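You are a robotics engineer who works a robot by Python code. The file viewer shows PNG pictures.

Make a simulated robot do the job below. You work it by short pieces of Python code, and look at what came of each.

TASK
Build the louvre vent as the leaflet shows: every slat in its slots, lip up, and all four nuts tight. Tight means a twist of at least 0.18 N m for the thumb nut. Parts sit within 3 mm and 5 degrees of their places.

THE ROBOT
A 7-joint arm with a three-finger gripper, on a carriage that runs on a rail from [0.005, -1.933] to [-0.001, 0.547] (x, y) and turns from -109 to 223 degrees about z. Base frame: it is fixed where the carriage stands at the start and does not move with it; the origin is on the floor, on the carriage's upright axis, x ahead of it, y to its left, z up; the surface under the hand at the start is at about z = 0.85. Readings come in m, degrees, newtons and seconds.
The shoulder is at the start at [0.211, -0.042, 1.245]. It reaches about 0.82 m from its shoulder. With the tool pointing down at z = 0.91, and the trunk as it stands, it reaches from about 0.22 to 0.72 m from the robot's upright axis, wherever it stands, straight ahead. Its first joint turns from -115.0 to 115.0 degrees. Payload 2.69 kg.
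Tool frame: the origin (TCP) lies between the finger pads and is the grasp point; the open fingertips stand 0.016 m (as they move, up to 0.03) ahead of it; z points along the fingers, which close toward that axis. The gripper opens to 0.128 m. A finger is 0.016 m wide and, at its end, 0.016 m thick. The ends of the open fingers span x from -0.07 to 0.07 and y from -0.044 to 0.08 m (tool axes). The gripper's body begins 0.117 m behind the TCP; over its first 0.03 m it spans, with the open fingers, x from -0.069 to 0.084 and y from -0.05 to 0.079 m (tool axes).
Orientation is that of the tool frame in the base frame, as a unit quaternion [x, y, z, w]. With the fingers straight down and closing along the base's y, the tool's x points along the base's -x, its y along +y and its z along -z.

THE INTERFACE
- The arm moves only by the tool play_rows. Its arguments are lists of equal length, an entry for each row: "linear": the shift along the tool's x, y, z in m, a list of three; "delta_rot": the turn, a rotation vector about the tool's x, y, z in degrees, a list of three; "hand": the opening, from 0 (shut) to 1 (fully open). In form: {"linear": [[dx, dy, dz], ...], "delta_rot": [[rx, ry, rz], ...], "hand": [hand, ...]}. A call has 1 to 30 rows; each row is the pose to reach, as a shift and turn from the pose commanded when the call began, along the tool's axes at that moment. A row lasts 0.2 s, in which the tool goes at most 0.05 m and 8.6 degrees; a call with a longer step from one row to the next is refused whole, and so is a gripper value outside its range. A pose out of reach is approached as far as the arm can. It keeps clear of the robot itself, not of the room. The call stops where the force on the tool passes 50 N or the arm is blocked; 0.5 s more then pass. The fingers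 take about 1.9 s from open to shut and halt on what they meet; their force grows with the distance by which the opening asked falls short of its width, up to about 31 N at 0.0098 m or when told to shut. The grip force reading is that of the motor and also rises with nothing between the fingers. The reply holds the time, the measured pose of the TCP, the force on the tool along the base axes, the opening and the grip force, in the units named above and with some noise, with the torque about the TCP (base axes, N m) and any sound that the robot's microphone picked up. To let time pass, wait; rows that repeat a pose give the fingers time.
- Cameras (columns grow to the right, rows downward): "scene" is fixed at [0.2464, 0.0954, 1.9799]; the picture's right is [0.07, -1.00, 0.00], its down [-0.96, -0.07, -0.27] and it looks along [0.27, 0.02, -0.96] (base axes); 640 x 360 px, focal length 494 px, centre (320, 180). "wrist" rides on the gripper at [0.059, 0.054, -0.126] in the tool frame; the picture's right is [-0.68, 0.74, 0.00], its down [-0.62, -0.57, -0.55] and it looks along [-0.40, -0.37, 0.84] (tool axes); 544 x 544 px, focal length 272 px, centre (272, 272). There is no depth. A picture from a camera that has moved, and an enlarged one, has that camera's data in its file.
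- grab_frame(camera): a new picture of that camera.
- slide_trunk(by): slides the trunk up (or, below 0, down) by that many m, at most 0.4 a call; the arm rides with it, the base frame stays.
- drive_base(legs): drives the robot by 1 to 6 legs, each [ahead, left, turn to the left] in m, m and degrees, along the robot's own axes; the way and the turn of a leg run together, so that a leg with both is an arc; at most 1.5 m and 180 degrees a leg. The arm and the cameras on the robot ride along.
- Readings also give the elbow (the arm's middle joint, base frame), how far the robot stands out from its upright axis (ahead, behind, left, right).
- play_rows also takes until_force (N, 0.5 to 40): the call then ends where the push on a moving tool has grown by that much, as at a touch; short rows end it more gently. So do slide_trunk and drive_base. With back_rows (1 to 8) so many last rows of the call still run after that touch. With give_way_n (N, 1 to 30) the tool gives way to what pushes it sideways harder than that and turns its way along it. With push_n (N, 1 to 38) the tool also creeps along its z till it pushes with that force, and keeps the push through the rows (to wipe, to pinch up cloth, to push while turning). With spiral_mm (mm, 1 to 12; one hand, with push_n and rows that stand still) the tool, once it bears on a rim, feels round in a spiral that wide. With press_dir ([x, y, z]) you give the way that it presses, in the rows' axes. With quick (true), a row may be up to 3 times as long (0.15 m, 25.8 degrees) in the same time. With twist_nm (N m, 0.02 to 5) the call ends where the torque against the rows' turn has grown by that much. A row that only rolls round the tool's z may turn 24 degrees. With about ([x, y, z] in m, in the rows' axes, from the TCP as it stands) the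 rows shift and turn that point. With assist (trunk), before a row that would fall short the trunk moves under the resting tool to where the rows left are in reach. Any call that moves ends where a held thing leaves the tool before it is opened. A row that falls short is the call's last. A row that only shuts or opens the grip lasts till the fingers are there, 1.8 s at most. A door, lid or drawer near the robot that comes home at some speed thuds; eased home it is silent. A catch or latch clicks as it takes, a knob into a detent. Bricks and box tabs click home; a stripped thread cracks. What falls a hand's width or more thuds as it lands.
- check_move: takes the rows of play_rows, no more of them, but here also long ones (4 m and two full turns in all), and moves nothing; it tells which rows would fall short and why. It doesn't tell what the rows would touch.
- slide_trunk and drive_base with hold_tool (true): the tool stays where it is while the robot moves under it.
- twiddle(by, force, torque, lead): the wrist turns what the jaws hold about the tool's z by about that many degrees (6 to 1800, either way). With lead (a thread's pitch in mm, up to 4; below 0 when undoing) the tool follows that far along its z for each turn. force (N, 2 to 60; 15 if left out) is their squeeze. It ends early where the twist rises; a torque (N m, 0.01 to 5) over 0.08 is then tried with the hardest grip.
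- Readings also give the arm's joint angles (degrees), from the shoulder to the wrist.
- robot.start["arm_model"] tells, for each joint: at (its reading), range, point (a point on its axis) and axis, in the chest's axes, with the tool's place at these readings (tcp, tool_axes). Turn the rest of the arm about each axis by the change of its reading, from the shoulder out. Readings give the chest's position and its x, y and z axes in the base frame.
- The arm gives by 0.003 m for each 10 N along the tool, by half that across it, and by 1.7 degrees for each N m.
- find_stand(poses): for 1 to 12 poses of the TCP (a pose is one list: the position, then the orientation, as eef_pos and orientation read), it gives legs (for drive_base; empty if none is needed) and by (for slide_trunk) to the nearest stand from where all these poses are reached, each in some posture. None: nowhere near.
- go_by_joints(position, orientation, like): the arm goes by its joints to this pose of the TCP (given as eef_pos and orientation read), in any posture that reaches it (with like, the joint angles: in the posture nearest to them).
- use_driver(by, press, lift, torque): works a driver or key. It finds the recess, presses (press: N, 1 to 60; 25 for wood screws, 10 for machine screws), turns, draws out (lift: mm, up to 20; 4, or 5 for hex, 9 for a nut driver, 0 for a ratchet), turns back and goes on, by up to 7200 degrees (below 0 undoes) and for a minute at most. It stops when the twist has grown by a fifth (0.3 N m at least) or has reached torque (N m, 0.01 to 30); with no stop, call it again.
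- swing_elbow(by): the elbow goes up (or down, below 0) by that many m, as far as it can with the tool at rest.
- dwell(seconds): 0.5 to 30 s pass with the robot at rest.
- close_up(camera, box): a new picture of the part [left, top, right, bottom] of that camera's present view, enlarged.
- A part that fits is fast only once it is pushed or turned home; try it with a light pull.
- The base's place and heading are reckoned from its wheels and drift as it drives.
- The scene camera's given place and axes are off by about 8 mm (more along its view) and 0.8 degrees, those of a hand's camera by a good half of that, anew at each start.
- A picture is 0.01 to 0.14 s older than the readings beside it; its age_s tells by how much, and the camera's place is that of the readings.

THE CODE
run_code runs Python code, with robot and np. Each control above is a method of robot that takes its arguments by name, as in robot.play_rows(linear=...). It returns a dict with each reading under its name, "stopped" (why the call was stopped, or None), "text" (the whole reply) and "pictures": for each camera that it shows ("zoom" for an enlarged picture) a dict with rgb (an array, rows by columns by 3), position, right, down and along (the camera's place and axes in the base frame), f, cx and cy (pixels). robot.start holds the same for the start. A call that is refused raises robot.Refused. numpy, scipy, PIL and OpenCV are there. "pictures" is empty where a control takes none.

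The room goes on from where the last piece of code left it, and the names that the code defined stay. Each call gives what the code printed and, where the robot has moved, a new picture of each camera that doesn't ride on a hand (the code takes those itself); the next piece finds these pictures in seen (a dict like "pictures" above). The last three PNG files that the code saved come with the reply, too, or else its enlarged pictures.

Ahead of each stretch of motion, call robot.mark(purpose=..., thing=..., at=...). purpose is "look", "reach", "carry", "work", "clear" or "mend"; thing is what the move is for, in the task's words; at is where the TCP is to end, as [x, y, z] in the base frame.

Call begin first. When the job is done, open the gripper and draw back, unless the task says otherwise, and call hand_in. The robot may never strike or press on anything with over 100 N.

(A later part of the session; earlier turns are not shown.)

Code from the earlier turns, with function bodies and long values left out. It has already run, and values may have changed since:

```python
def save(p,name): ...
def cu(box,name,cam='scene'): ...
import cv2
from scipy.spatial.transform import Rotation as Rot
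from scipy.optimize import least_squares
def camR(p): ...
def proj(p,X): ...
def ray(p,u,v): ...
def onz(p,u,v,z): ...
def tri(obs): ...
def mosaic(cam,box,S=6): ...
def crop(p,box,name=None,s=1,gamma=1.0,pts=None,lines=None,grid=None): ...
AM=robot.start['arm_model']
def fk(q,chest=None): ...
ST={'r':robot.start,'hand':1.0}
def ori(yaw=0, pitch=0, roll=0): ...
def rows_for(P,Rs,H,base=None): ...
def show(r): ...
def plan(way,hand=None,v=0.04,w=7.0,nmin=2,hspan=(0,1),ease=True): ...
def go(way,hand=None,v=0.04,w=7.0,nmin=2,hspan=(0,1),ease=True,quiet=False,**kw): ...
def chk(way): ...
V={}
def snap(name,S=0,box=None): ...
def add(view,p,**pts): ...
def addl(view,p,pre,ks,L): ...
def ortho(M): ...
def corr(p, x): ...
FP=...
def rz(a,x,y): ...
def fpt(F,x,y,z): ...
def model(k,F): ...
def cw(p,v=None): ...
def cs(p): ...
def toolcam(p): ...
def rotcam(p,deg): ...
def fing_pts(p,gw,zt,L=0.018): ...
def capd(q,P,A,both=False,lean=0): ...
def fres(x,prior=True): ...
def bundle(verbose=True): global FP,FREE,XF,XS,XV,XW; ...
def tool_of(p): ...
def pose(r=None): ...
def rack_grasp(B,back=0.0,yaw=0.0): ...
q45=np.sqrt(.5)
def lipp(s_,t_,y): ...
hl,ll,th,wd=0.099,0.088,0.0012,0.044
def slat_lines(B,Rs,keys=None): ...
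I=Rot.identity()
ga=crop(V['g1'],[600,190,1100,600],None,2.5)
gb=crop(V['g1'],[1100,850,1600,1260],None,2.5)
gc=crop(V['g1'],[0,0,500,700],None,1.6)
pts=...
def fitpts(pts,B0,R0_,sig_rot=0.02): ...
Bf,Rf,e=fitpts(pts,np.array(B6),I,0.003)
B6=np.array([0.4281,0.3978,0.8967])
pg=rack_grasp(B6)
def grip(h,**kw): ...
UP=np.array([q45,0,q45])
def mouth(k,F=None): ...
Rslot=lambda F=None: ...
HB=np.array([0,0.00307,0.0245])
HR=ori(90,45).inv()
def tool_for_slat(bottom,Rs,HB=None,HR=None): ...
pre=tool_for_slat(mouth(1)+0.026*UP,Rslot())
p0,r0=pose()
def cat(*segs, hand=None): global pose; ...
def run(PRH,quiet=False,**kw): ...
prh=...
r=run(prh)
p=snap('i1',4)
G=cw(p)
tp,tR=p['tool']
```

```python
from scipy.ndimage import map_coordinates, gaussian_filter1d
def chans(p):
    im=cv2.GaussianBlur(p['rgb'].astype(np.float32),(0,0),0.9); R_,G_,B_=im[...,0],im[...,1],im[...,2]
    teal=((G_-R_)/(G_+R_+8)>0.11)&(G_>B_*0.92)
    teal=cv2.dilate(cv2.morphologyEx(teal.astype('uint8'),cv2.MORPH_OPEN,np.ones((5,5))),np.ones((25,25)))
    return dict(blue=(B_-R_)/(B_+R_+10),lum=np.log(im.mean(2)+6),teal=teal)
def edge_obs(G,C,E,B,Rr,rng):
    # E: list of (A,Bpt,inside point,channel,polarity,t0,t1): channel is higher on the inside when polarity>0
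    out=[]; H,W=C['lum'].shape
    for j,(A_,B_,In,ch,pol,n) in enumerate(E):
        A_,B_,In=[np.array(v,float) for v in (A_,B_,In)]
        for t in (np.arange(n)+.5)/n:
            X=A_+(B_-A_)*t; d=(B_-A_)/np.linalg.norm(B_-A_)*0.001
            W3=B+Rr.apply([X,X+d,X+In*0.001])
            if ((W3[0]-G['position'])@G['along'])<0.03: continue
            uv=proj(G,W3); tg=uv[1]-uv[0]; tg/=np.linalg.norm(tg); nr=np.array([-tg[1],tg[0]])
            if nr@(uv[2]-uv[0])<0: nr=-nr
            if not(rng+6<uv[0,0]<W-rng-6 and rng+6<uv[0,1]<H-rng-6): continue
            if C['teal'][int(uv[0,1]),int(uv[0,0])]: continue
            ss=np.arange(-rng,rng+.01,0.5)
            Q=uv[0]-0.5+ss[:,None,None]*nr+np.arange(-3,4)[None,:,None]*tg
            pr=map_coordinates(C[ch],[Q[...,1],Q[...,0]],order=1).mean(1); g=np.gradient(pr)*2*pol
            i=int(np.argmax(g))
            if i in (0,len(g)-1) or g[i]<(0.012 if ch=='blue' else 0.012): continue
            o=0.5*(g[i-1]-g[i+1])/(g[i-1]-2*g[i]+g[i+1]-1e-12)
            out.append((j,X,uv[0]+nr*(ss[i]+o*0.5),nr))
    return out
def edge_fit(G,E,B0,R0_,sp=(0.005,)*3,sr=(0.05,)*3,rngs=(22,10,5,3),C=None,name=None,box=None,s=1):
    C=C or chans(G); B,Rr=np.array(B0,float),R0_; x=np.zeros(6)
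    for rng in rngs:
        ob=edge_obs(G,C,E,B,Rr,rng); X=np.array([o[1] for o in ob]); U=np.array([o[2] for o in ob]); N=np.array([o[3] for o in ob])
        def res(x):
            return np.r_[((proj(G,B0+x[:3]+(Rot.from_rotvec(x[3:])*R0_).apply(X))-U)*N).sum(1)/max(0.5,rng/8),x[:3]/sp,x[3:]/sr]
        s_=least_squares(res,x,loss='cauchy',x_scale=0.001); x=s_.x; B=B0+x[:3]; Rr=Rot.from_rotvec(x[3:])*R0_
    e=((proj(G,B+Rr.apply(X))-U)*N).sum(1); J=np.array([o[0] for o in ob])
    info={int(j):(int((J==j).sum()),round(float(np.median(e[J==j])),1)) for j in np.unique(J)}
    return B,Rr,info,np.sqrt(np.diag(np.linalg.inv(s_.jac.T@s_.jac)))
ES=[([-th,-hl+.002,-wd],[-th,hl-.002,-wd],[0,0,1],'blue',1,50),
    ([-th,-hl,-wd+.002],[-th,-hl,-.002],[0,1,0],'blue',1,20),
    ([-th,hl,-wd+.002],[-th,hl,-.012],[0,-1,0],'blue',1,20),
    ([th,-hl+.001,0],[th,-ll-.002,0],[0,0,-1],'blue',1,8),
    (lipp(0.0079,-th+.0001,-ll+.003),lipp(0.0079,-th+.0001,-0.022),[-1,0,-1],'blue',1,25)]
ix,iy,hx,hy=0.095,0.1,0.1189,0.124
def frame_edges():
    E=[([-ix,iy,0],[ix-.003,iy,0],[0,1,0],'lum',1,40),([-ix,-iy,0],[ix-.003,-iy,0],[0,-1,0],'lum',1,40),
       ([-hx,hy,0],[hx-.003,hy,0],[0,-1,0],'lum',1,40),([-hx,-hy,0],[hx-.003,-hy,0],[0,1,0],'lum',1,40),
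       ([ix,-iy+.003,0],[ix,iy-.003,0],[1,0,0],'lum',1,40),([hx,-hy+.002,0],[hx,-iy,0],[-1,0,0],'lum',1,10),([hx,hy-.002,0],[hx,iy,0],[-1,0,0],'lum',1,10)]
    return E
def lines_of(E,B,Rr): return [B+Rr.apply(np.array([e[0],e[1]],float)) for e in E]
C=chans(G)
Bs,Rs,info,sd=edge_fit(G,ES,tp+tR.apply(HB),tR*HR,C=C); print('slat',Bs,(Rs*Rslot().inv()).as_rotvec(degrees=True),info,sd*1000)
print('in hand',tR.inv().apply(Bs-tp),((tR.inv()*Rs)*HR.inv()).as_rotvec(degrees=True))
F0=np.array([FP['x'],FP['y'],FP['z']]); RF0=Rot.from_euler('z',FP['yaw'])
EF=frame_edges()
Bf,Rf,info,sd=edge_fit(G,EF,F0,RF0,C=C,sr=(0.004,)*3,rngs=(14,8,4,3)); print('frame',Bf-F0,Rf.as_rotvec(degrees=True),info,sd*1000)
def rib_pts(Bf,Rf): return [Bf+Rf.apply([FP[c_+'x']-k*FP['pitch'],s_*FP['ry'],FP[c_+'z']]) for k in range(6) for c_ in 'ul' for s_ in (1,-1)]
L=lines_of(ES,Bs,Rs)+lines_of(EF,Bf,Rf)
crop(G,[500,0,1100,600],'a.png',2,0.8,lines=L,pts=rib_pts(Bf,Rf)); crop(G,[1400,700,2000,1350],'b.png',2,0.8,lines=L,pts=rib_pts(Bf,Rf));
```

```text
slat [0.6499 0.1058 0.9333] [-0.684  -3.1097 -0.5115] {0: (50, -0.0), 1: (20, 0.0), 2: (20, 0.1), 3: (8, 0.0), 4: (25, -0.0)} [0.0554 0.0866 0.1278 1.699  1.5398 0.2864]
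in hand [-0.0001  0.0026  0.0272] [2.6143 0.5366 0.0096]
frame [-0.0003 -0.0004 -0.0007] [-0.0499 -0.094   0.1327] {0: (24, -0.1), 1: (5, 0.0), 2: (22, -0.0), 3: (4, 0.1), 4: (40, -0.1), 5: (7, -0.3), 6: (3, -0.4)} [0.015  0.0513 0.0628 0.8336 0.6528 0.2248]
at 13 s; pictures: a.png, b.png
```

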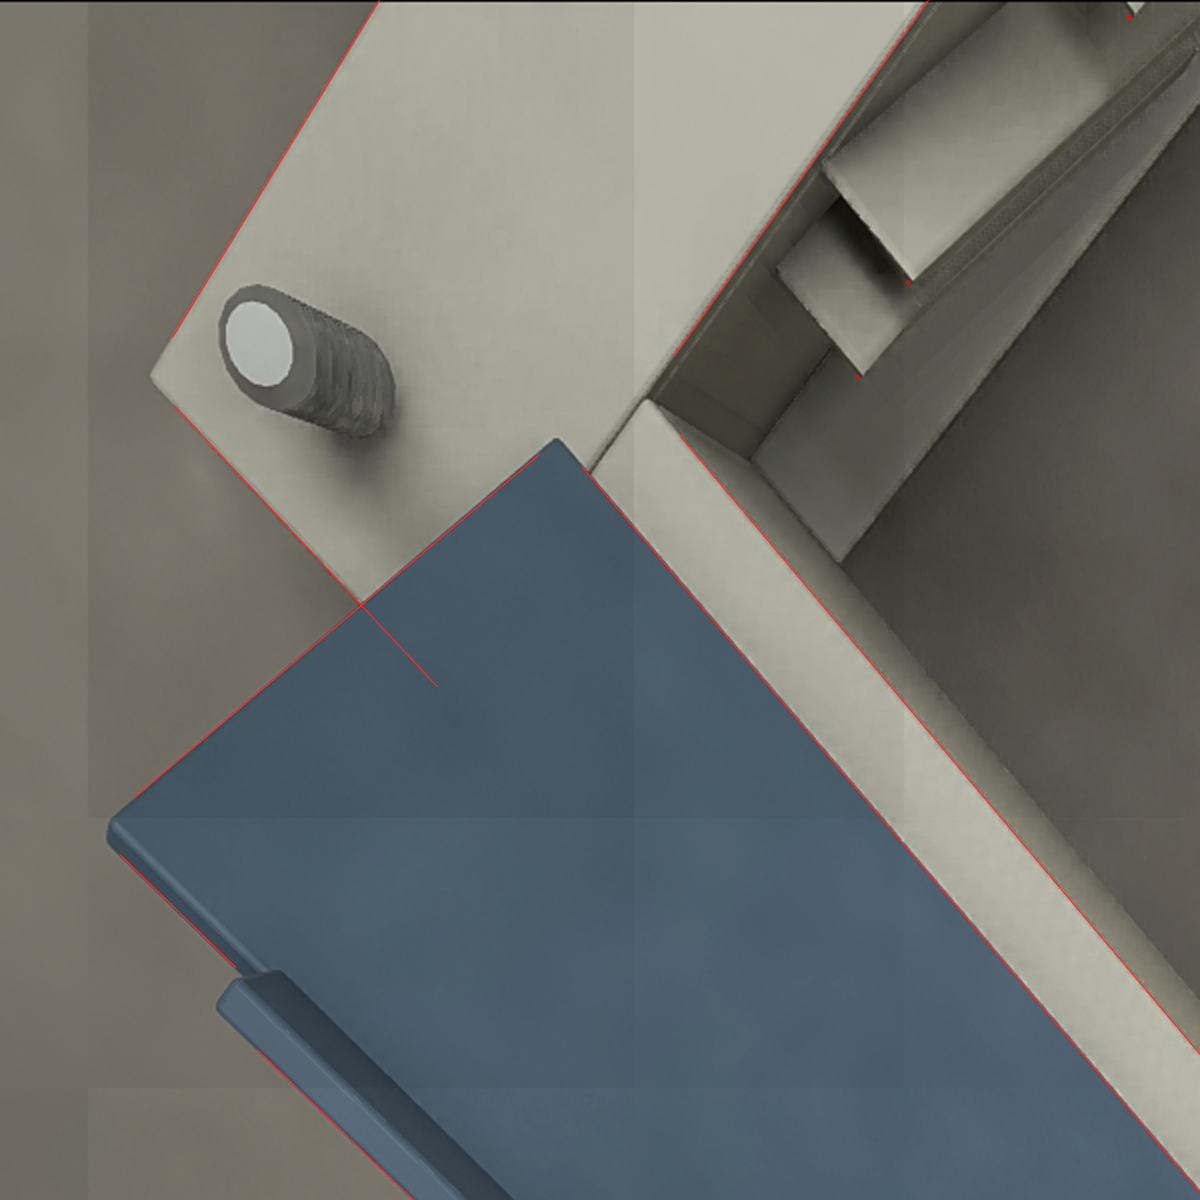

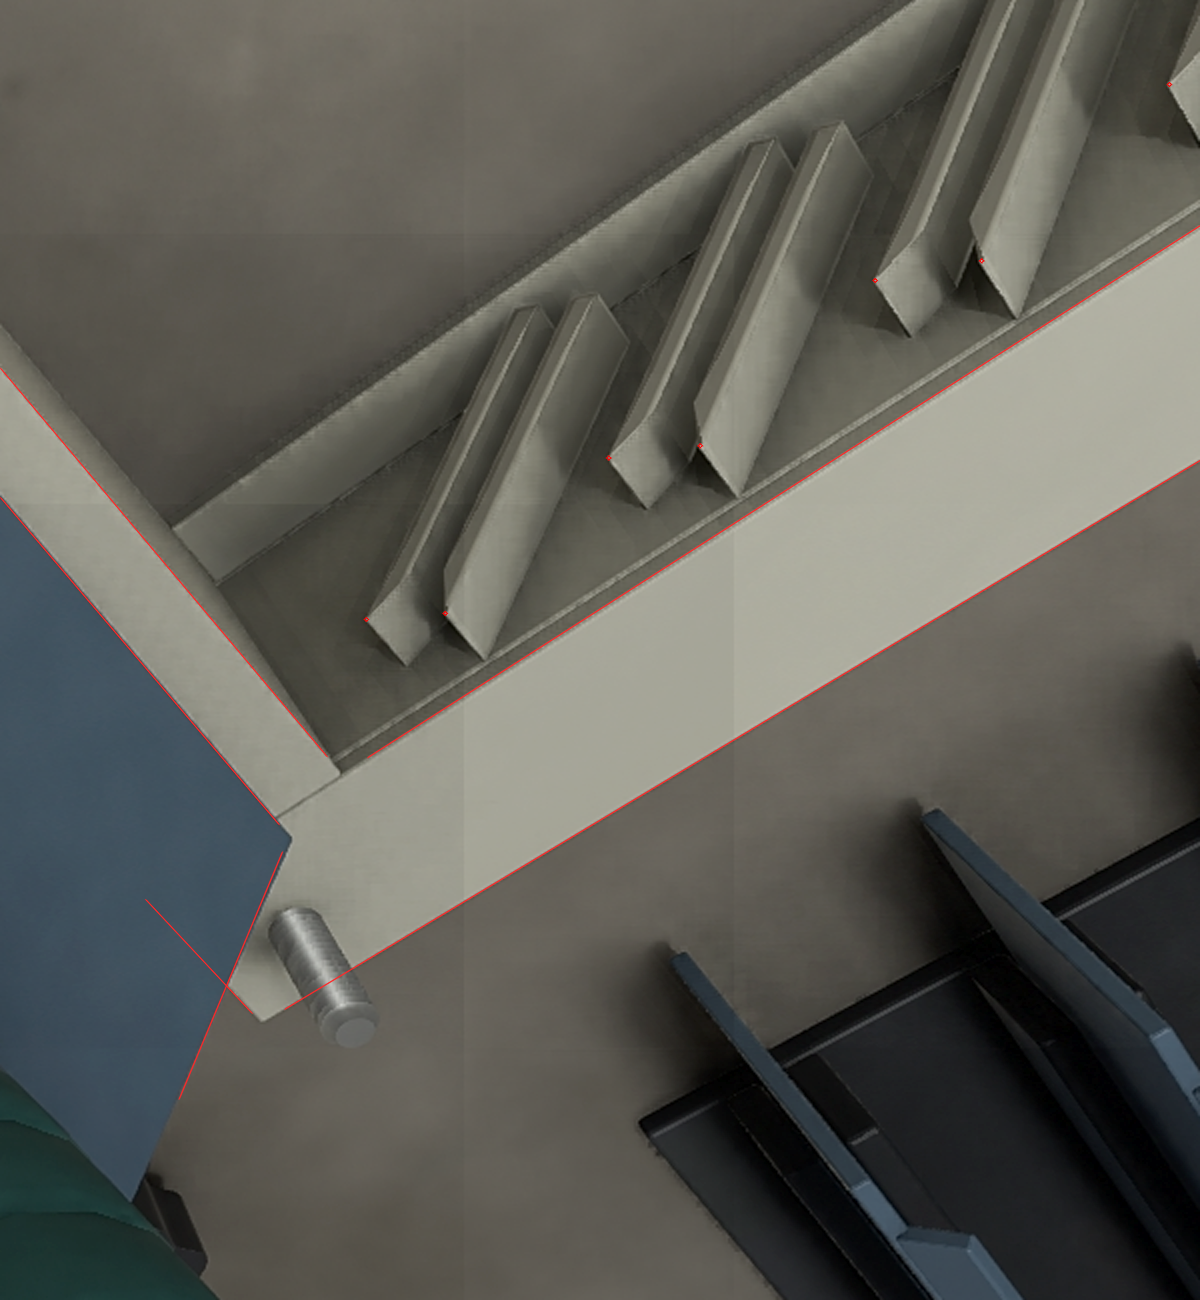

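```python
def measure(name,refit_slat=True,pic=True,EFr=None):
    global HB,HR,Bf,Rf,Bs,Rs,G
    p=snap(name,4); G=cw(p); tp,tR=p['tool']; C=chans(G)
    if refit_slat:
        Bs,Rs,i1,sd=edge_fit(G,ES,tp+tR.apply(HB),tR*HR,C=C)
        HB=tR.inv().apply(Bs-tp); HR=tR.inv()*Rs
    Bf,Rf,i2,sd=edge_fit(G,EFr or EF,F0,RF0,C=C,sr=(0.004,)*3,rngs=(14,8,4,3))
    if refit_slat: print('hand',HB*1000,(HR*ori(90,45)).as_rotvec(degrees=True),i1)
    print('frame',(Bf-F0)*1000,Rf.as_rotvec(degrees=True),i2)
    if pic: crop(G,[400,0,2176,1500],'a.png',0.7,0.8,lines=(lines_of(ES,Bs,Rs) if refit_slat else [])+lines_of(EFr or EF,Bf,Rf),pts=rib_pts(Bf,Rf))
R45=Rot.from_euler('y',45,degrees=True)
def mouthL(k): return Bf+Rf.apply([0.08075-(k-1)*0.027,0,-0.0061])
def slot_pose(k,back): return tool_for_slat(mouthL(k)+(Rf*R45).apply([0,0,back]),Rf*R45)
def slot_err(k):
    tp,tR=pose(); Rq=tR*HR; bot=tp+tR.apply(HB)+Rq.apply([0,0,-wd]); S_=(Rf*R45).inv()
    print('bottom edge in slot axes (mm)',S_.apply(bot-mouthL(k))*1000,'rot',(S_*Rq).as_rotvec(degrees=True))
HB=tR.inv().apply(Bs-tp); HR=tR.inv()*Rs
slot_err(1)
r=go([slot_pose(1,0.012)],v=0.008,w=1.5)
measure('i1b'); slot_err(1)
```

```text
bottom edge in slot axes (mm) [ 5.7798 -1.7036 24.6024] rot [-0.0383 -3.0143 -0.8664]
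t 14.1 pos [0.6426 0.1091 0.9541] z [-0.0509  0.0027 -0.9987] F [1.2, 0.0, -0.7] T [-0.01, -0.01, -0.01] w 0.0084 gf 31.0 q [-4.0, -8.4, 58.9, 76.8, -13.4, 55.0, -93.4]  
    joints allow a turn about the tool's z of: [280.0, -80.0]
hand [-0.1219  2.5551 27.4639] [2.1847 0.5165 0.0074] {0: (50, -0.1), 1: (20, -0.0), 2: (20, 0.0), 3: (8, 0.1), 4: (25, -0.0)}
frame [-0.0658  0.9034 -0.0213] [-0.0843  0.0147  0.1673] {0: (27, -0.0), 1: (6, -0.0), 2: (24, -0.0), 3: (5, -0.0), 5: (8, 0.0)}
bottom edge in slot axes (mm) [-0.8929  0.0107 10.9216] rot [-0.2762  0.8889 -0.0211]
at 14 s; pictures: scene, a.png
```

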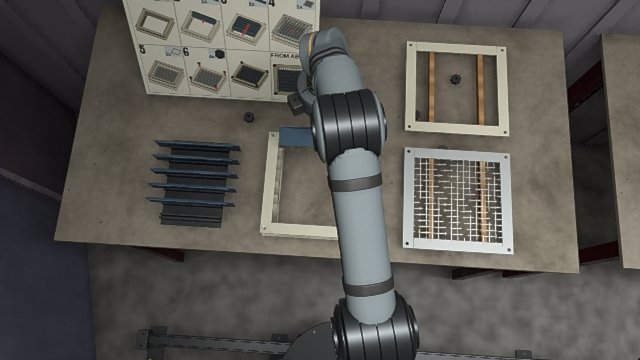

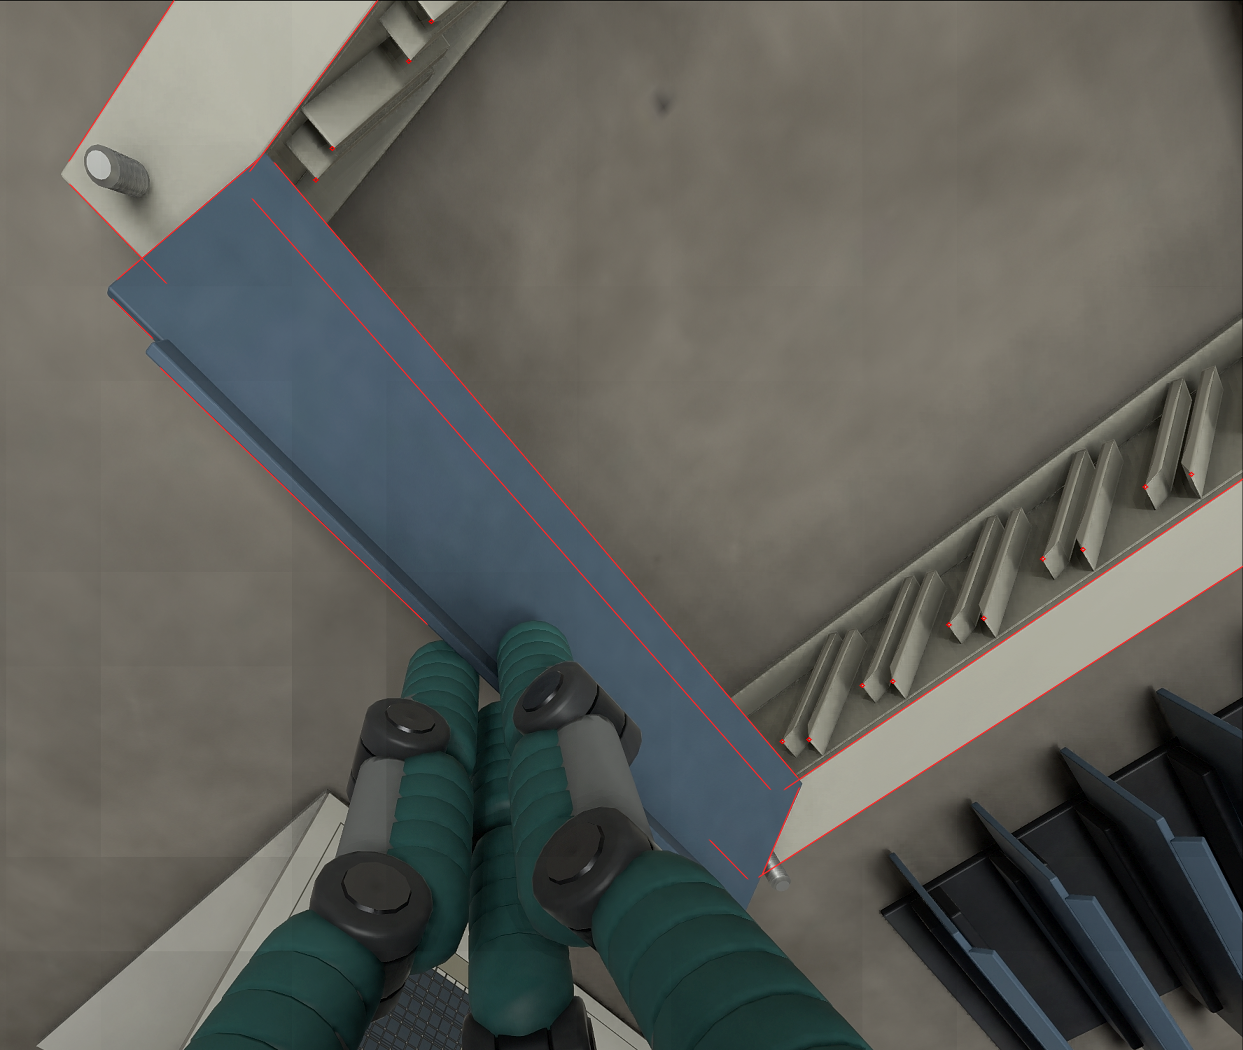

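```python
r=go([slot_pose(1,0.005),slot_pose(1,-0.0240)],v=0.005,w=1.5,ease=False,until_force=5)
EFs=[e for i,e in enumerate(EF) if i not in (4,)]
measure('i1c',EFr=EFs); slot_err(1)
```

```text
t 16.2 pos [0.6191 0.1089 0.9299] z [-0.0354  0.0127 -0.9993] F [0.3, 0.0, -1.1] T [-0.07, -0.08, -0.08] w 0.0084 gf 30.4 q [-3.3, -9.8, 57.7, 87.8, -9.0, 42.3, -89.7]  
    joints allow a turn about the tool's z of: [280.0, -80.0]
hand [-0.1696  2.6566 27.2687] [2.8421 0.5665 0.2966] {0: (48, 0.0), 1: (10, 0.0), 2: (8, -0.0), 3: (8, 0.1), 4: (25, 0.0)}
frame [-0.6049  0.5371  0.1131] [-0.1354 -0.0531  0.1496] {0: (27, 0.1), 1: (11, 0.1), 2: (21, 0.1), 3: (8, 0.1), 4: (10, -0.0)}
bottom edge in slot axes (mm) [  0.0734   0.0548 -23.173 ] rot [ 0.2709 -0.7177  0.0208]
at 16 s; pictures: scene, a.png
```

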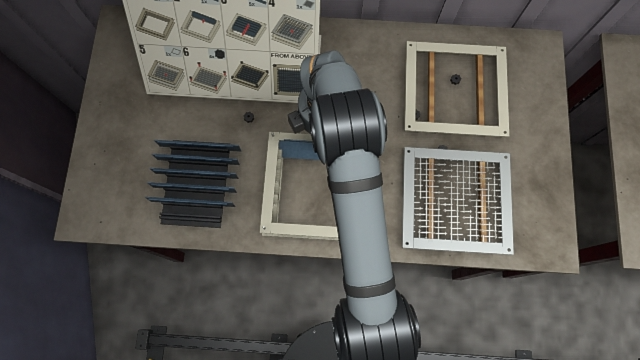

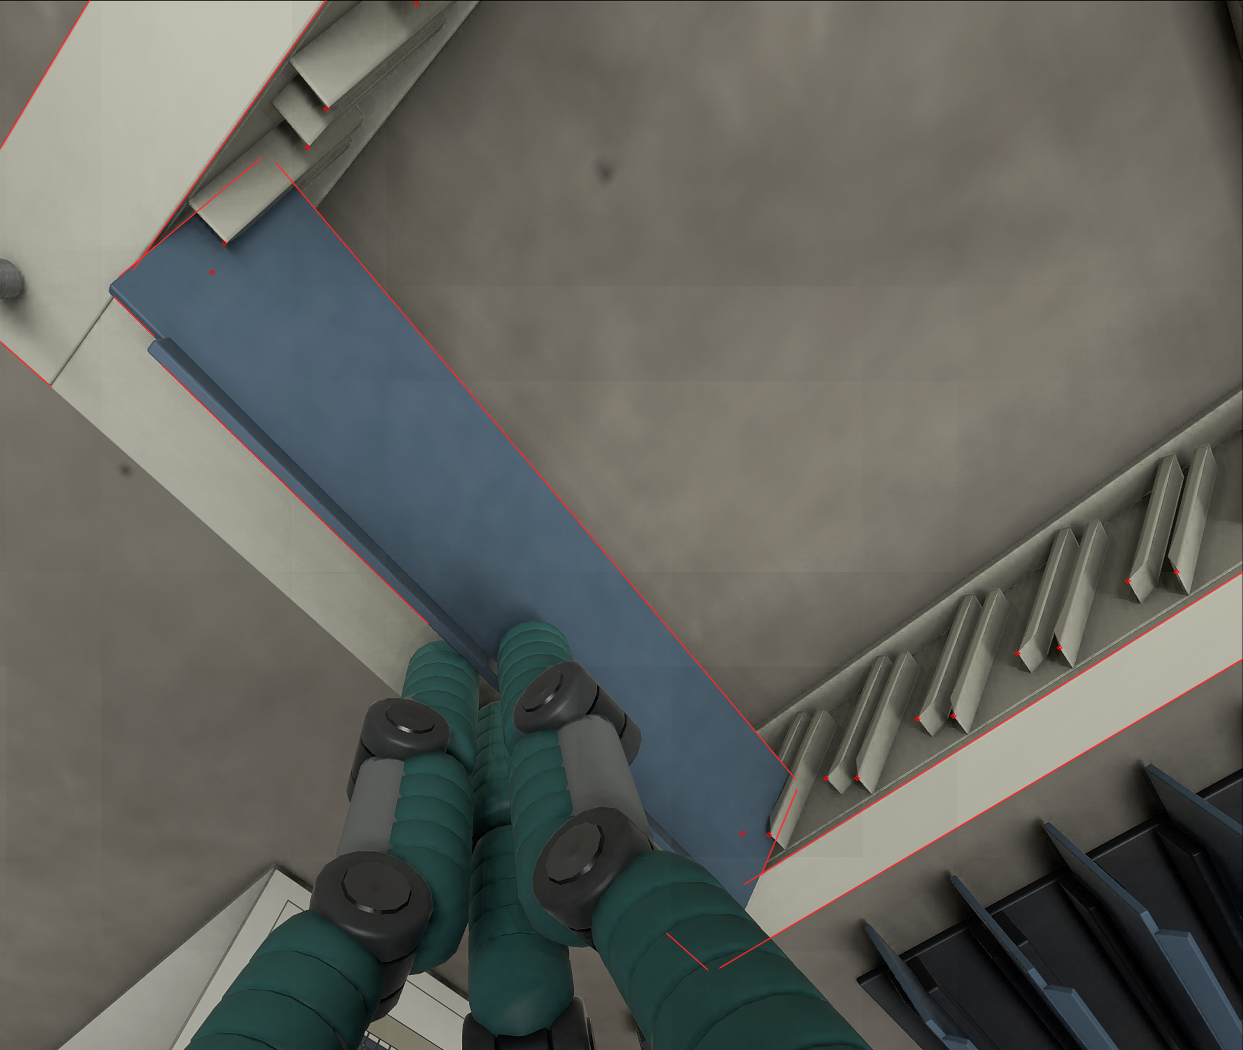

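```python
p0,r0=pose()
robot.mark(purpose='clear',thing='slat',at=list(map(float,p0+[0,0,0.013])))
r=run(([p0,p0+[0,0,0.002],p0+[0,0,0.007],p0+[0,0,0.013]],[r0]*4,[0.12,0.2,0.2,0.2],(p0,r0)))
measure('i1d',refit_slat=False,EFr=EFs)
```

```text
t 17.7 pos [0.6188 0.1086 0.9431] z [-0.0354  0.0127 -0.9993] F [0.2, 0.5, 0.3] T [0.01, 0.0, -0.03] w 0.0252 gf 0.0 q [-3.3, -9.8, 55.8, 88.0, -9.7, 44.2, -90.0]  
    joints allow a turn about the tool's z of: [280.0, -80.0]
frame [0.1058 0.4661 0.0879] [-0.0483 -0.0619  0.0505] {0: (26, 0.1), 1: (12, 0.0), 2: (20, 0.1), 3: (9, 0.1), 4: (10, -0.0)}
at 18 s; pictures: scene, a.png
```

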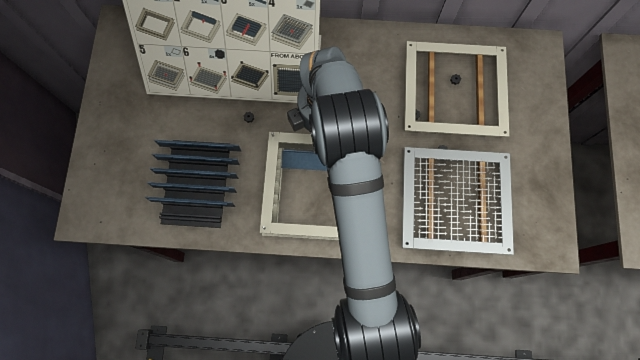

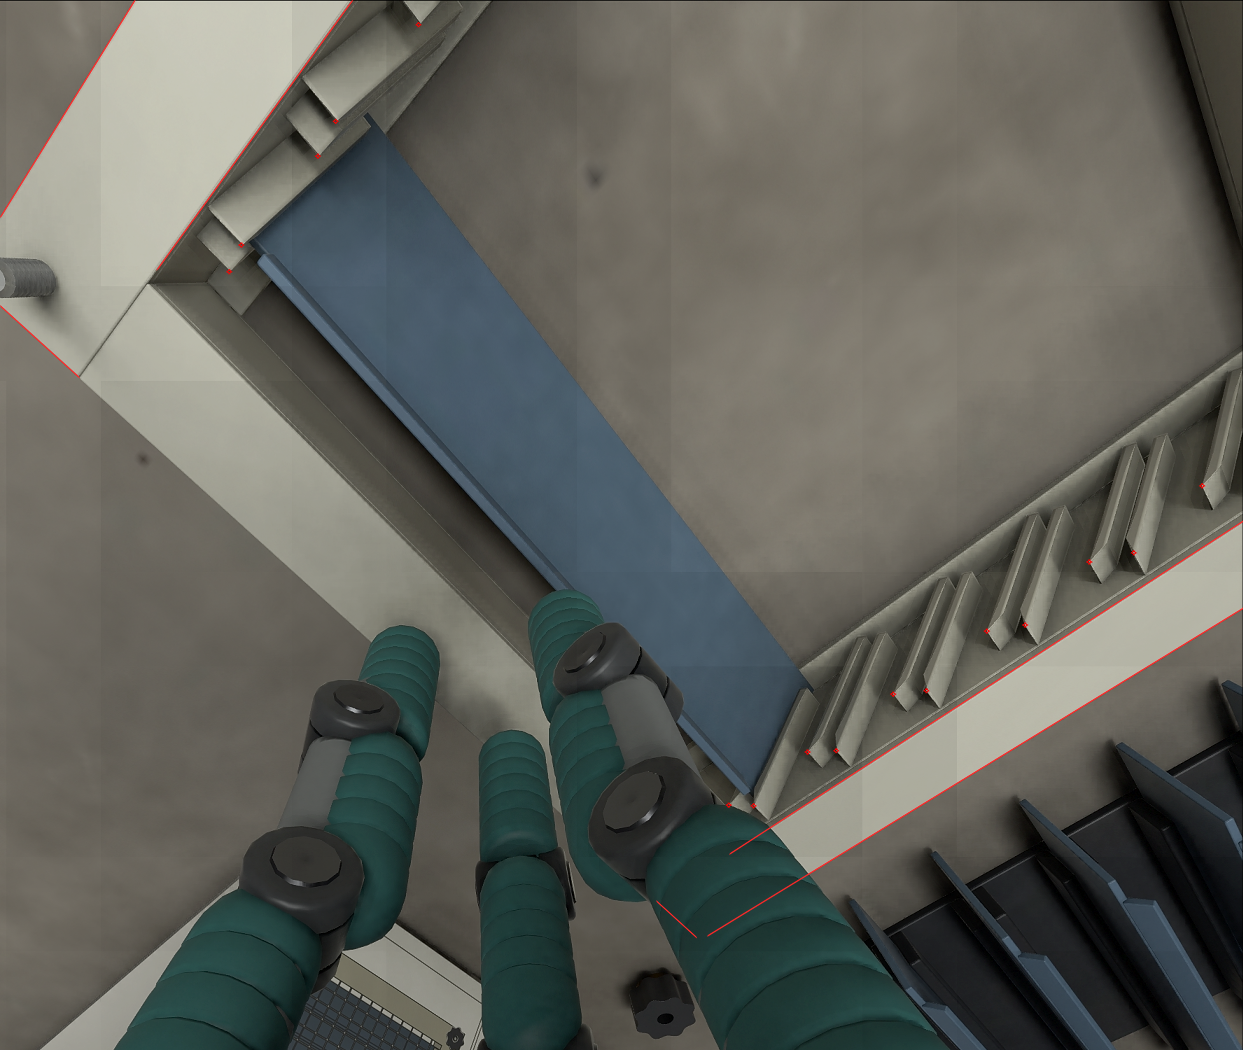

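```python
def seated(k,G,depth=0.048):
    E=[([-th,-0.085,-wd],[-th,0.085,-wd],[0,0,1],'blue',1,50),(lipp(0.0079,-th+.0001,-ll+.003),lipp(0.0079,-th+.0001,-0.0),[-1,0,-1],'blue',1,25)]
    S_=Rf*R45; C=chans(G); best=[]
    for e in E:
        B=mouthL(k)+S_.apply([0.0004,0,wd-depth]); ob=edge_obs(G,C,[e],B,S_,14)
        if not ob: continue
        X=np.array([o[1] for o in ob]); U=np.array([o[2] for o in ob]); N=np.array([o[3] for o in ob])
        s_=least_squares(lambda x:((proj(G,B+S_.apply(X+[0,0,x[0]]))-U)*N).sum(1),[0.],loss='cauchy',x_scale=0.001)
        best.append((round(float(depth-s_.x[0])*1000,1),len(ob),round(float(np.median(np.abs(s_.fun))),1)))
    print('slot',k,'depth mm',best)
seated(1,G)
def rack_grasp(B,back=0.0,yaw=0.0):
    Rg=Rot.from_euler('z',yaw)*ori(90,45); return np.array(B)-Rg.apply([0,0.0028,0.0272+back]),Rg
ER=[([-th,-hl+.002,-wd],[-th,-0.075,-wd],[0,0,1],'blue',1,12),([-th,hl-.002,-wd],[-th,0.08,-wd],[0,0,1],'blue',1,10),
    ([-th,-hl,-wd+.002],[-th,-hl,-.002],[0,1,0],'blue',1,20),([-th,hl,-wd+.002],[-th,hl,-.015],[0,-1,0],'blue',1,15),
    ([th,-hl+.001,0],[th,-hl+.004,0],[0,0,-1],'blue',1,3),
    (lipp(0.0079,-th+.0001,-ll+.006),lipp(0.0079,-th+.0001,-0.015),[-1,0,-1],'lum',1,25),
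    (lipp(0.0079,th-.0001,-ll+.006),lipp(0.0079,th-.0001,-0.015),[1,0,1],'lum',1,25)]
def to_rack(n):
    global Bn,G
    Bn=B6+[0.034*(n-1),0,0]; pg=rack_grasp(Bn,0.022); p0,r0=pose()
    robot.mark(purpose='reach',thing='slat',at=list(map(float,rack_grasp(Bn)[0])))
    mid=(p0+pg[0])/2; mid[2]=0.985
    r=go([(p0+[-0.015,0.03,0.03],ori(90,5)),(mid,ori(90,24)),(pg[0]+[-0.004,-0.025,0.025],ori(90,42)),pg],hand=0.2,v=0.04,w=5)
    p=snap('g%d'%n,4); G=cw(p)
    B_,R_,info,sd=edge_fit(G,ER,Bn,I,sr=(0.003,0.03,0.003),rngs=(16,8,4,3))
    print('slat off',(B_-Bn)*1000,R_.as_rotvec(degrees=True),info,sd*1000,'tool off',(p['tool'][0]-pg[0])*1000)
    crop(G,[450,100,1650,1350],'a.png',0.9,0.6,lines=lines_of(ER,B_,R_)); Bn=B_
to_rack(2)
```

```text
slot 1 depth mm [(51.3, 32, 0.1), (49.8, 24, 0.1)]
t 20.7 pos [0.4406 0.3407 0.969 ] z [ 0.6057  0.0063 -0.7957] F [-0.5, 0.2, -0.4] T [0.03, 0.04, 0.02] w 0.0252 gf 0.0 q [-112.6, 76.7, 51.8, 115.0, -138.4, 31.9, 65.4] STOP: stopped in row 11: the arm was blocked (arm near the robot's body); the commanded pose is now the measured one
    joints allow a turn about the tool's z of: [100.0, -250.0] | stops so far: 1 | stopped in row 11: the arm was blocked (arm near the robot's body); the commanded pose is now the measured one
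slat off [-0.0698 -1.0558 -0.3202] [-0.275  -0.0652  0.019 ] {0: (12, -0.1), 1: (9, 0.0), 2: (19, -0.0), 3: (15, -0.0), 4: (3, 2.4), 5: (23, 0.2), 6: (25, 1.1)} [0.21   0.0308 0.2075 1.8501 1.6126 1.4278] tool off [ 10.1062 -59.2736  34.9998]
at 21 s; pictures: scene, a.png
```

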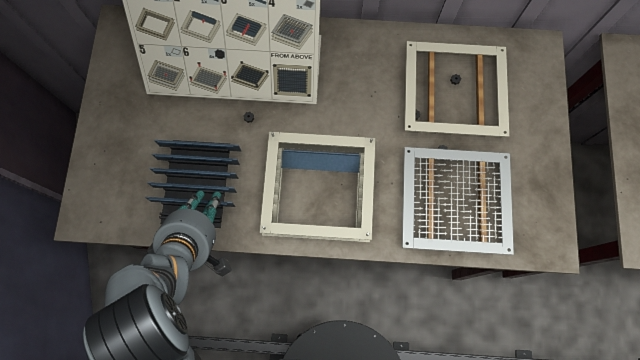

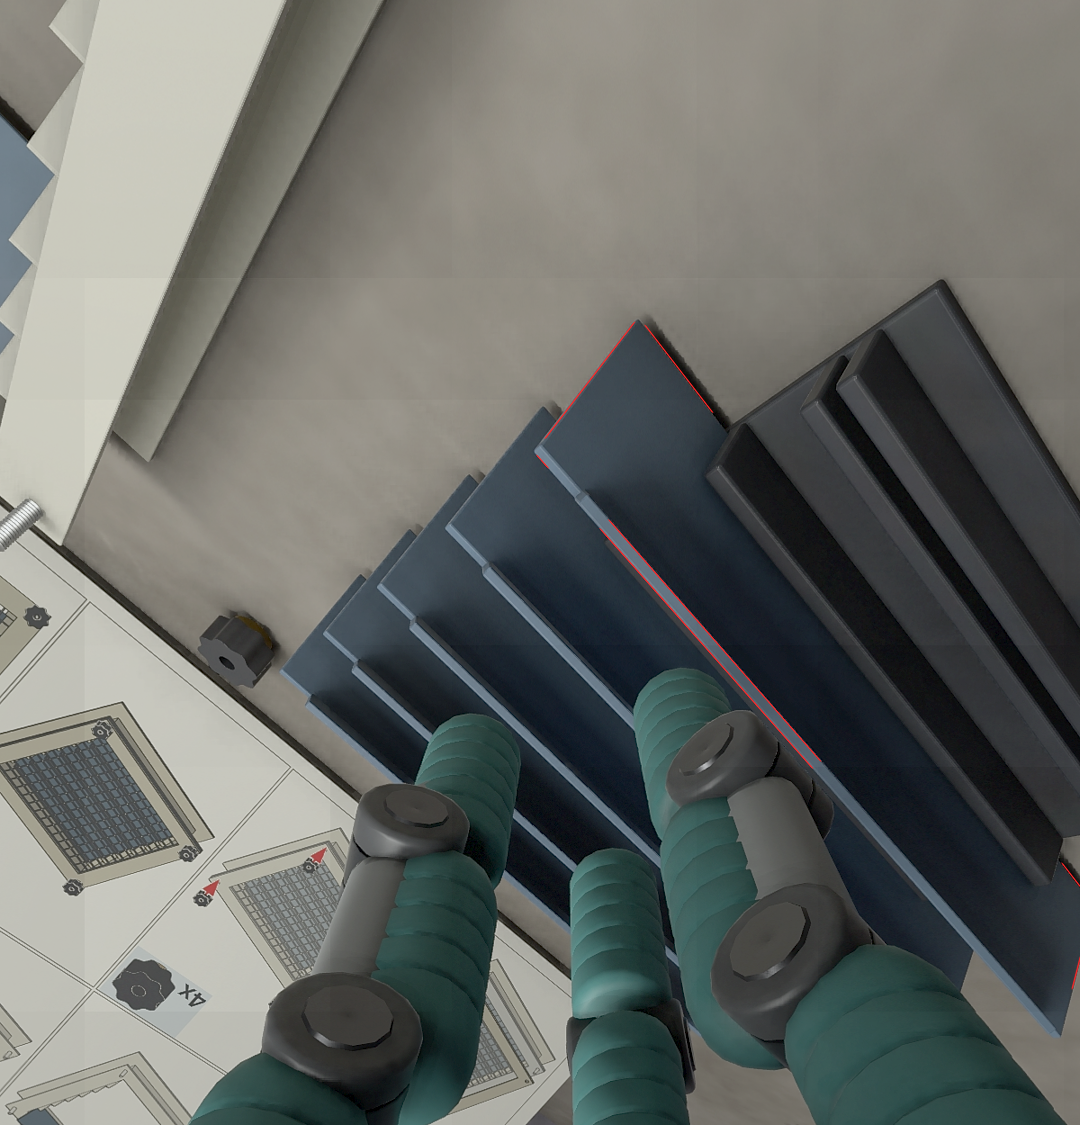

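```python
qn=np.array(ST['r']['joint angles']); print(ST['r']['text'])
CH=np.array(ST['r']['chest position'])
def FK(q):
    p,Rm,P=fk(q); return p+CH,Rot.from_matrix(ortho(Rm)),P+CH
print(FK(qn)[0],pose()[0])
lim=np.array(AM['range'])
def IK(p,Rr,q0,w=None):
    q0=np.array(q0,float); w=np.ones(7) if w is None else np.array(w)
    def res(q):
        a_,b_,_=FK(q); return np.r_[(a_-p)*1000,(b_*Rr.inv()).as_rotvec(degrees=True)*4,(q-q0)*0.003*w]
    s=least_squares(res,np.clip(q0,lim[:,0]+1e-3,lim[:,1]-1e-3),bounds=(lim[:,0],lim[:,1])); return s.x,np.linalg.norm(s.fun[:6])
Bn=B6+[0.034,0,0]; pg=rack_grasp(Bn,0.022)
qg,e=IK(*pg,[-40.5,-46.6,59.7,121.5,-108.1,52.7,78.0]); print(qg,e)
def jpath(qa,qb,n=8):
    for t in np.linspace(0,1,n+1):
        p,Rr,P=FK(np.array(qa)+(np.array(qb)-np.array(qa))*t); print(round(t,2),p,Rr.as_matrix()[:,2],'wrist',P[5],'elbow',P[3])
jpath(qn,qg)
P,R,H=plan([pg],v=0.02,w=3); print(robot.check_move(**rows_for(P,R,H))['text'])
```

```text
time_s: 20.7
eef_pos: [0.4406, 0.3407, 0.969]
orientation: [0.671, -0.669, 0.224, -0.228]
ft_force: [-0.5, 0.2, -0.4]
wrist_torque: [0.03, 0.04, 0.02]
grip_width: 0.0252
grasp_force: 0.0
joint angles: [-112.6, 76.7, 51.8, 115.0, -138.4, 31.9, 65.4]
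elbow: [0.1968, 0.2886, 1.4121]
joints allow a turn about the tool's z of: [100.0, -250.0]
trunk travel left (down, up): [-0.882, 0.108]
robot x, y, heading: [0.0046, -0.0018, 0.1]
stands out: [0.476, 0.219, 0.757, 2.143]
chest position: [0.0018, -0.003, 1.2611]
chest axes: [[1.0, -0.0001, -0.0006], [0.0001, 1.0, 0.0015], [0.0006, -0.0015, 1.0]]
stops so far: 1
stopped in row 11: the arm was blocked (arm near the robot's body); the commanded pose is now the measured one
[0.4426 0.3392 0.9696] [0.4394 0.3385 0.9685]
[ -37.7245  -43.8246   62.164   117.2102 -111.6352   52.3442   75.3079] 1.9599857978548508e-05
0.0 [0.4426 0.3392 0.9696] [ 0.6065  0.0036 -0.7951] wrist [0.2727 0.3382 1.1922] elbow [0.2018 0.287  1.4111]
0.12 [0.4453 0.3725 0.9626] [ 0.6111  0.0078 -0.7915] wrist [0.2742 0.3703 1.1843] elbow [0.2133 0.3163 1.4054]
0.25 [0.4473 0.3983 0.9561] [ 0.6173  0.0096 -0.7866] wrist [0.2744 0.3956 1.1764] elbow [0.2233 0.3403 1.3997]
0.38 [0.4482 0.4164 0.9502] [ 0.6256  0.0094 -0.7801] wrist [0.273  0.4138 1.1686] elbow [0.2313 0.3586 1.394 ]
0.5 [0.4479 0.4269 0.945 ] [ 0.6364  0.0078 -0.7713] wrist [0.2697 0.4247 1.161 ] elbow [0.2369 0.371  1.3881]
0.62 [0.446  0.4298 0.9406] [ 0.6498  0.0053 -0.7601] wrist [0.2641 0.4284 1.1534] elbow [0.2395 0.3773 1.3822]
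0.75 [0.4424 0.4256 0.9372] [ 0.6661  0.0027 -0.7458] wrist [0.2559 0.4249 1.146 ] elbow [0.2387 0.3775 1.3762]
0.88 [0.4369 0.4147 0.9347] [ 0.6853  0.0007 -0.7283] wrist [0.2451 0.4146 1.1387] elbow [0.2342 0.3719 1.3702]
1.0 [0.4293 0.3978 0.9335] [ 0.7071  0.     -0.7071] wrist [0.2313 0.3978 1.1315] elbow [0.2257 0.3606 1.3641]
every row is in reach
at 21 s; pictures: scene
```

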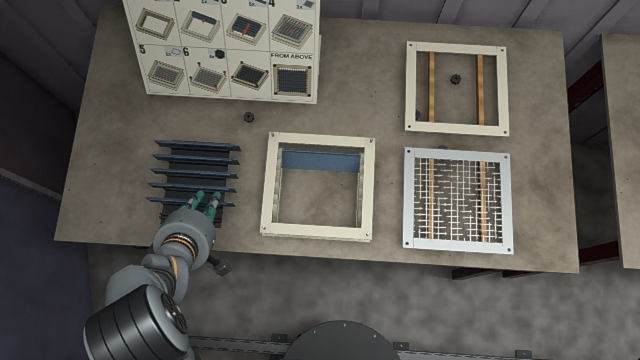

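```python
def goj(p,Rr,like=None,quiet=False):
    kw=dict(position=[float(v) for v in p],orientation=[float(v) for v in Rr.as_quat()])
    if like is not None: kw['like']=[float(v) for v in like]
    r=robot.go_by_joints(**kw); ST['r']=r
    if not quiet: show(r)
    return r
pg=rack_grasp(Bn,0.04); tgt=pg[0]+[0,0,0.006]
qg,e=IK(tgt,pg[1],[-40.5,-46.6,59.7,121.5,-108.1,52.7,78.0]); print(qg)
robot.mark(purpose='mend',thing='slat',at=list(map(float,tgt)))
r=goj(tgt,pg[1],qg)
def look_rack(n):
    global Bn,G
    Bn=B6+[0.034*(n-1),0,0]
    p=snap('g%d'%n,4); G=cw(p)
    B_,R_,info,sd=edge_fit(G,ER,Bn,I,sr=(0.003,0.03,0.003),rngs=(16,8,4,3))
    print('slat off',(B_-Bn)*1000,R_.as_rotvec(degrees=True),info,sd*1000,'tool',p['tool'][0])
    crop(G,[450,100,1650,1350],'a.png',0.9,0.6,lines=lines_of(ER,B_,R_)); Bn=B_
look_rack(2)
```

```text
[ -39.2025  -44.1644   58.2551  120.338  -109.015    52.2768   74.2226]
t 24.9 pos [0.4169 0.3979 0.9525] z [ 0.7049 -0.0018 -0.7093] F [0.3, 0.5, 0.0] T [-0.01, -0.03, 0.0] w 0.0252 gf 0.0 q [-37.3, -46.3, 58.5, 119.7, -108.2, 52.1, 73.7]  
    stops so far: 1
slat off [ 0.3    -0.6956 -1.3414] [-0.0911 -0.6019  0.0873] {0: (12, -0.2), 1: (10, 0.0), 2: (20, -0.0), 3: (15, -0.0), 4: (3, 0.0), 5: (25, 0.7), 6: (25, 0.4)} [0.1452 0.0849 0.084  1.242  1.9507 1.5366] tool [0.4152 0.3965 0.95  ]
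at 25 s; pictures: scene, a.png
```

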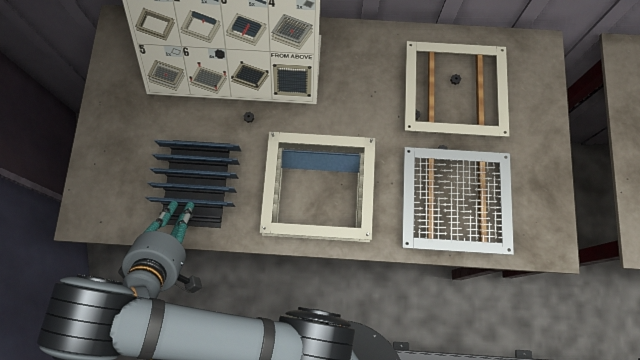

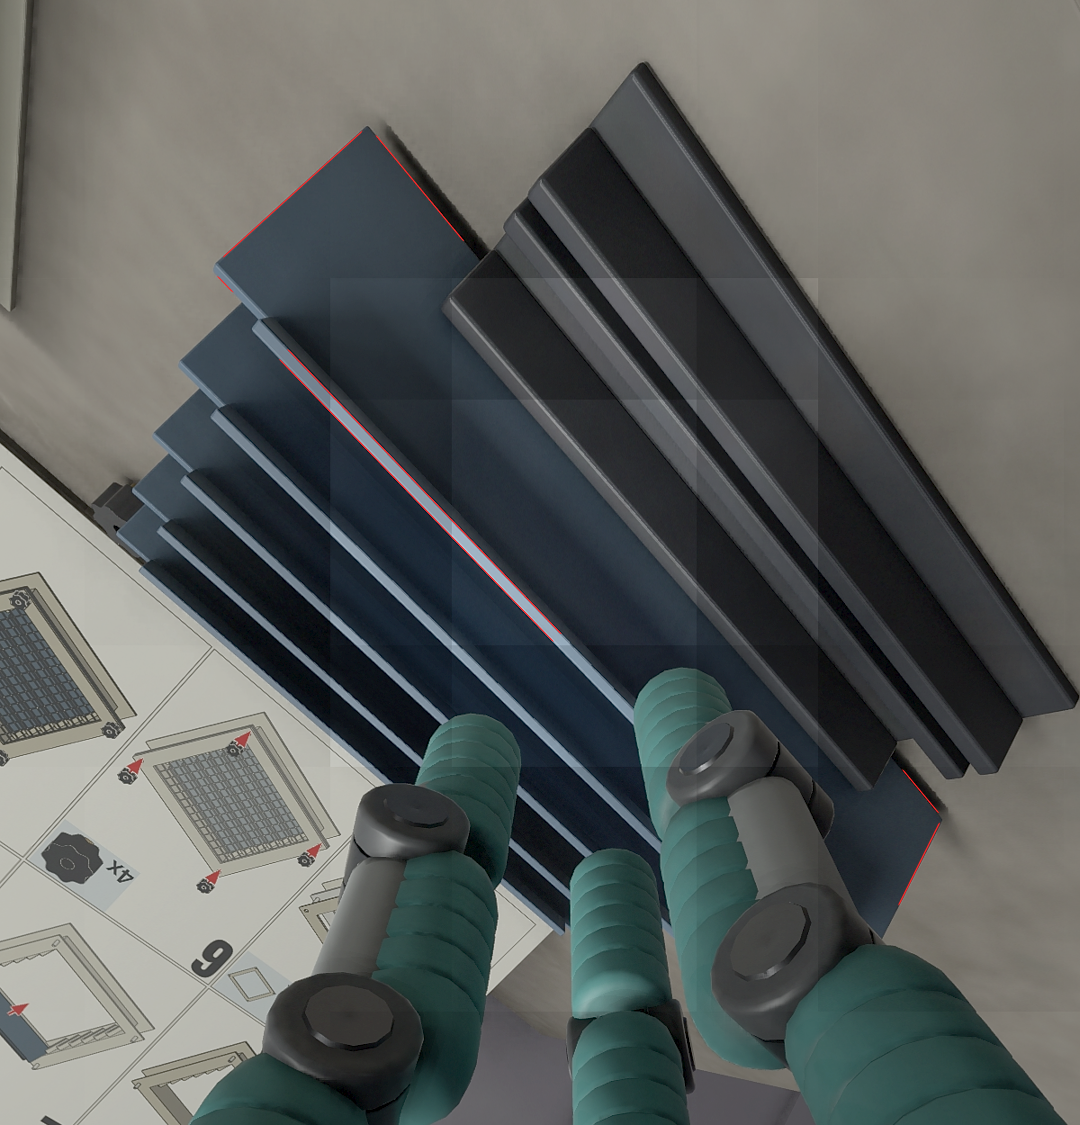

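```python
def pick():
    pg=rack_grasp(Bn); pb=rack_grasp(Bn,0.012)
    r=go([pb,pg],v=0.012,w=2)
    print('grasp off',(pose()[0]-pg[0])*1000)
    if r['stopped']: return False
    r=grip(0.0)
    return 0.007<r['grip_width']<0.0115
def carry(k):
    global HB,HR
    HB=np.array([0,0.0026,0.0273]); HR=Rot.from_rotvec([2.4,0,0],degrees=True)*ori(90,45).inv()
    pre=slot_pose(k,0.020); p0,r0=pose()
    robot.mark(purpose='carry',thing='slat',at=list(map(float,slot_pose(k,-0.026)[0])))
    mid=(p0+pre[0])/2+[-0.03,0.01,0]; mid[2]=1.005
    prh=cat(([(p0+[0,0,0.024],r0)],dict(v=0.010,ease=False)),
        ([(p0+[0.002,-0.01,0.07],r0),(mid,ori(90,22)),(pre[0]+[-0.012,0.018,0.032],ori(90,1)),pre],dict(v=0.036,w=4.5)))
    r=run(prh)
    if r['stopped']: return False
    measure('i%d'%k,EFr=EF2); slot_err(k); return True
EF2=[e for i,e in enumerate(EF) if i!=4]+[([ix,-iy+.003,0],[ix,-0.04,0],[1,0,0],'lum',1,12)]
if pick(): carry(2)
```

```text
t 26.3 pos [0.4475 0.3974 0.9194] z [ 0.7045 -0.005  -0.7097] F [0.6, 0.0, 0.2] T [0.01, 0.02, 0.01] w 0.0252 gf 0.1 q [-34.1, -45.0, 65.4, 113.1, -112.9, 52.0, 74.2]  
    joints allow a turn about the tool's z of: [190.0, -250.0] | stops so far: 1
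grasp off [ 0.5564 -1.3744  3.1296]
t 27.2 pos [0.4465 0.3989 0.9201] z [ 0.709  -0.0013 -0.7052] F [-1.3, -0.4, 0.7] T [-0.03, 0.09, 0.01] w 0.0084 gf 30.9 q [-34.3, -45.2, 65.7, 113.0, -112.9, 52.3, 74.2]  
    mean force: [-0.69, -0.16, 0.38] | joints allow a turn about the tool's z of: [190.0, -250.0] | stops so far: 1
t 29.7 pos [0.4825 0.3018 1.0042] z [ 0.4718 -0.0055 -0.8817] F [-0.3, 1.1, 0.5] T [-0.11, -0.06, -0.07] w 0.0024 gf 30.9 q [-21.5, -37.2, 36.5, 131.2, -104.1, 27.7, 56.0] STOP: stopped in row 11: the held thing left the tool; the commanded pose is now the measured one
    joints allow a turn about the tool's z of: [200.0, -240.0] | stops so far: 1 | stopped in row 11: the held thing left the tool; the commanded pose is now the measured one
at 30 s; pictures: scene
```

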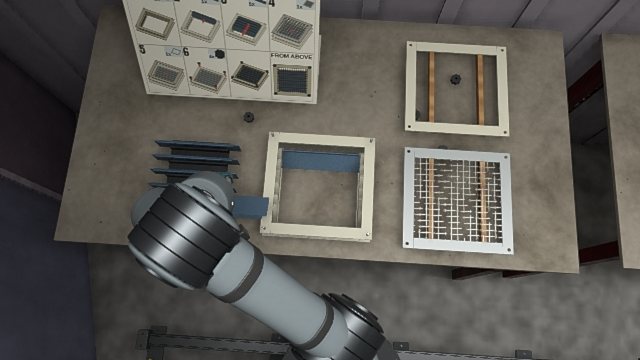

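```python
p=snap('d1',4); G=cw(p); crop(G,[0,0,2176,2176],'a.png',0.6,0.7)
S3=mosaic('scene',[125,125,300,250]); crop(S3,[0,0,1050,750],'b.png',1.1,0.7); print(p['tool'][0])
```

```text
[0.4826 0.299  1.0027]
at 30 s; pictures: a.png, b.png
```

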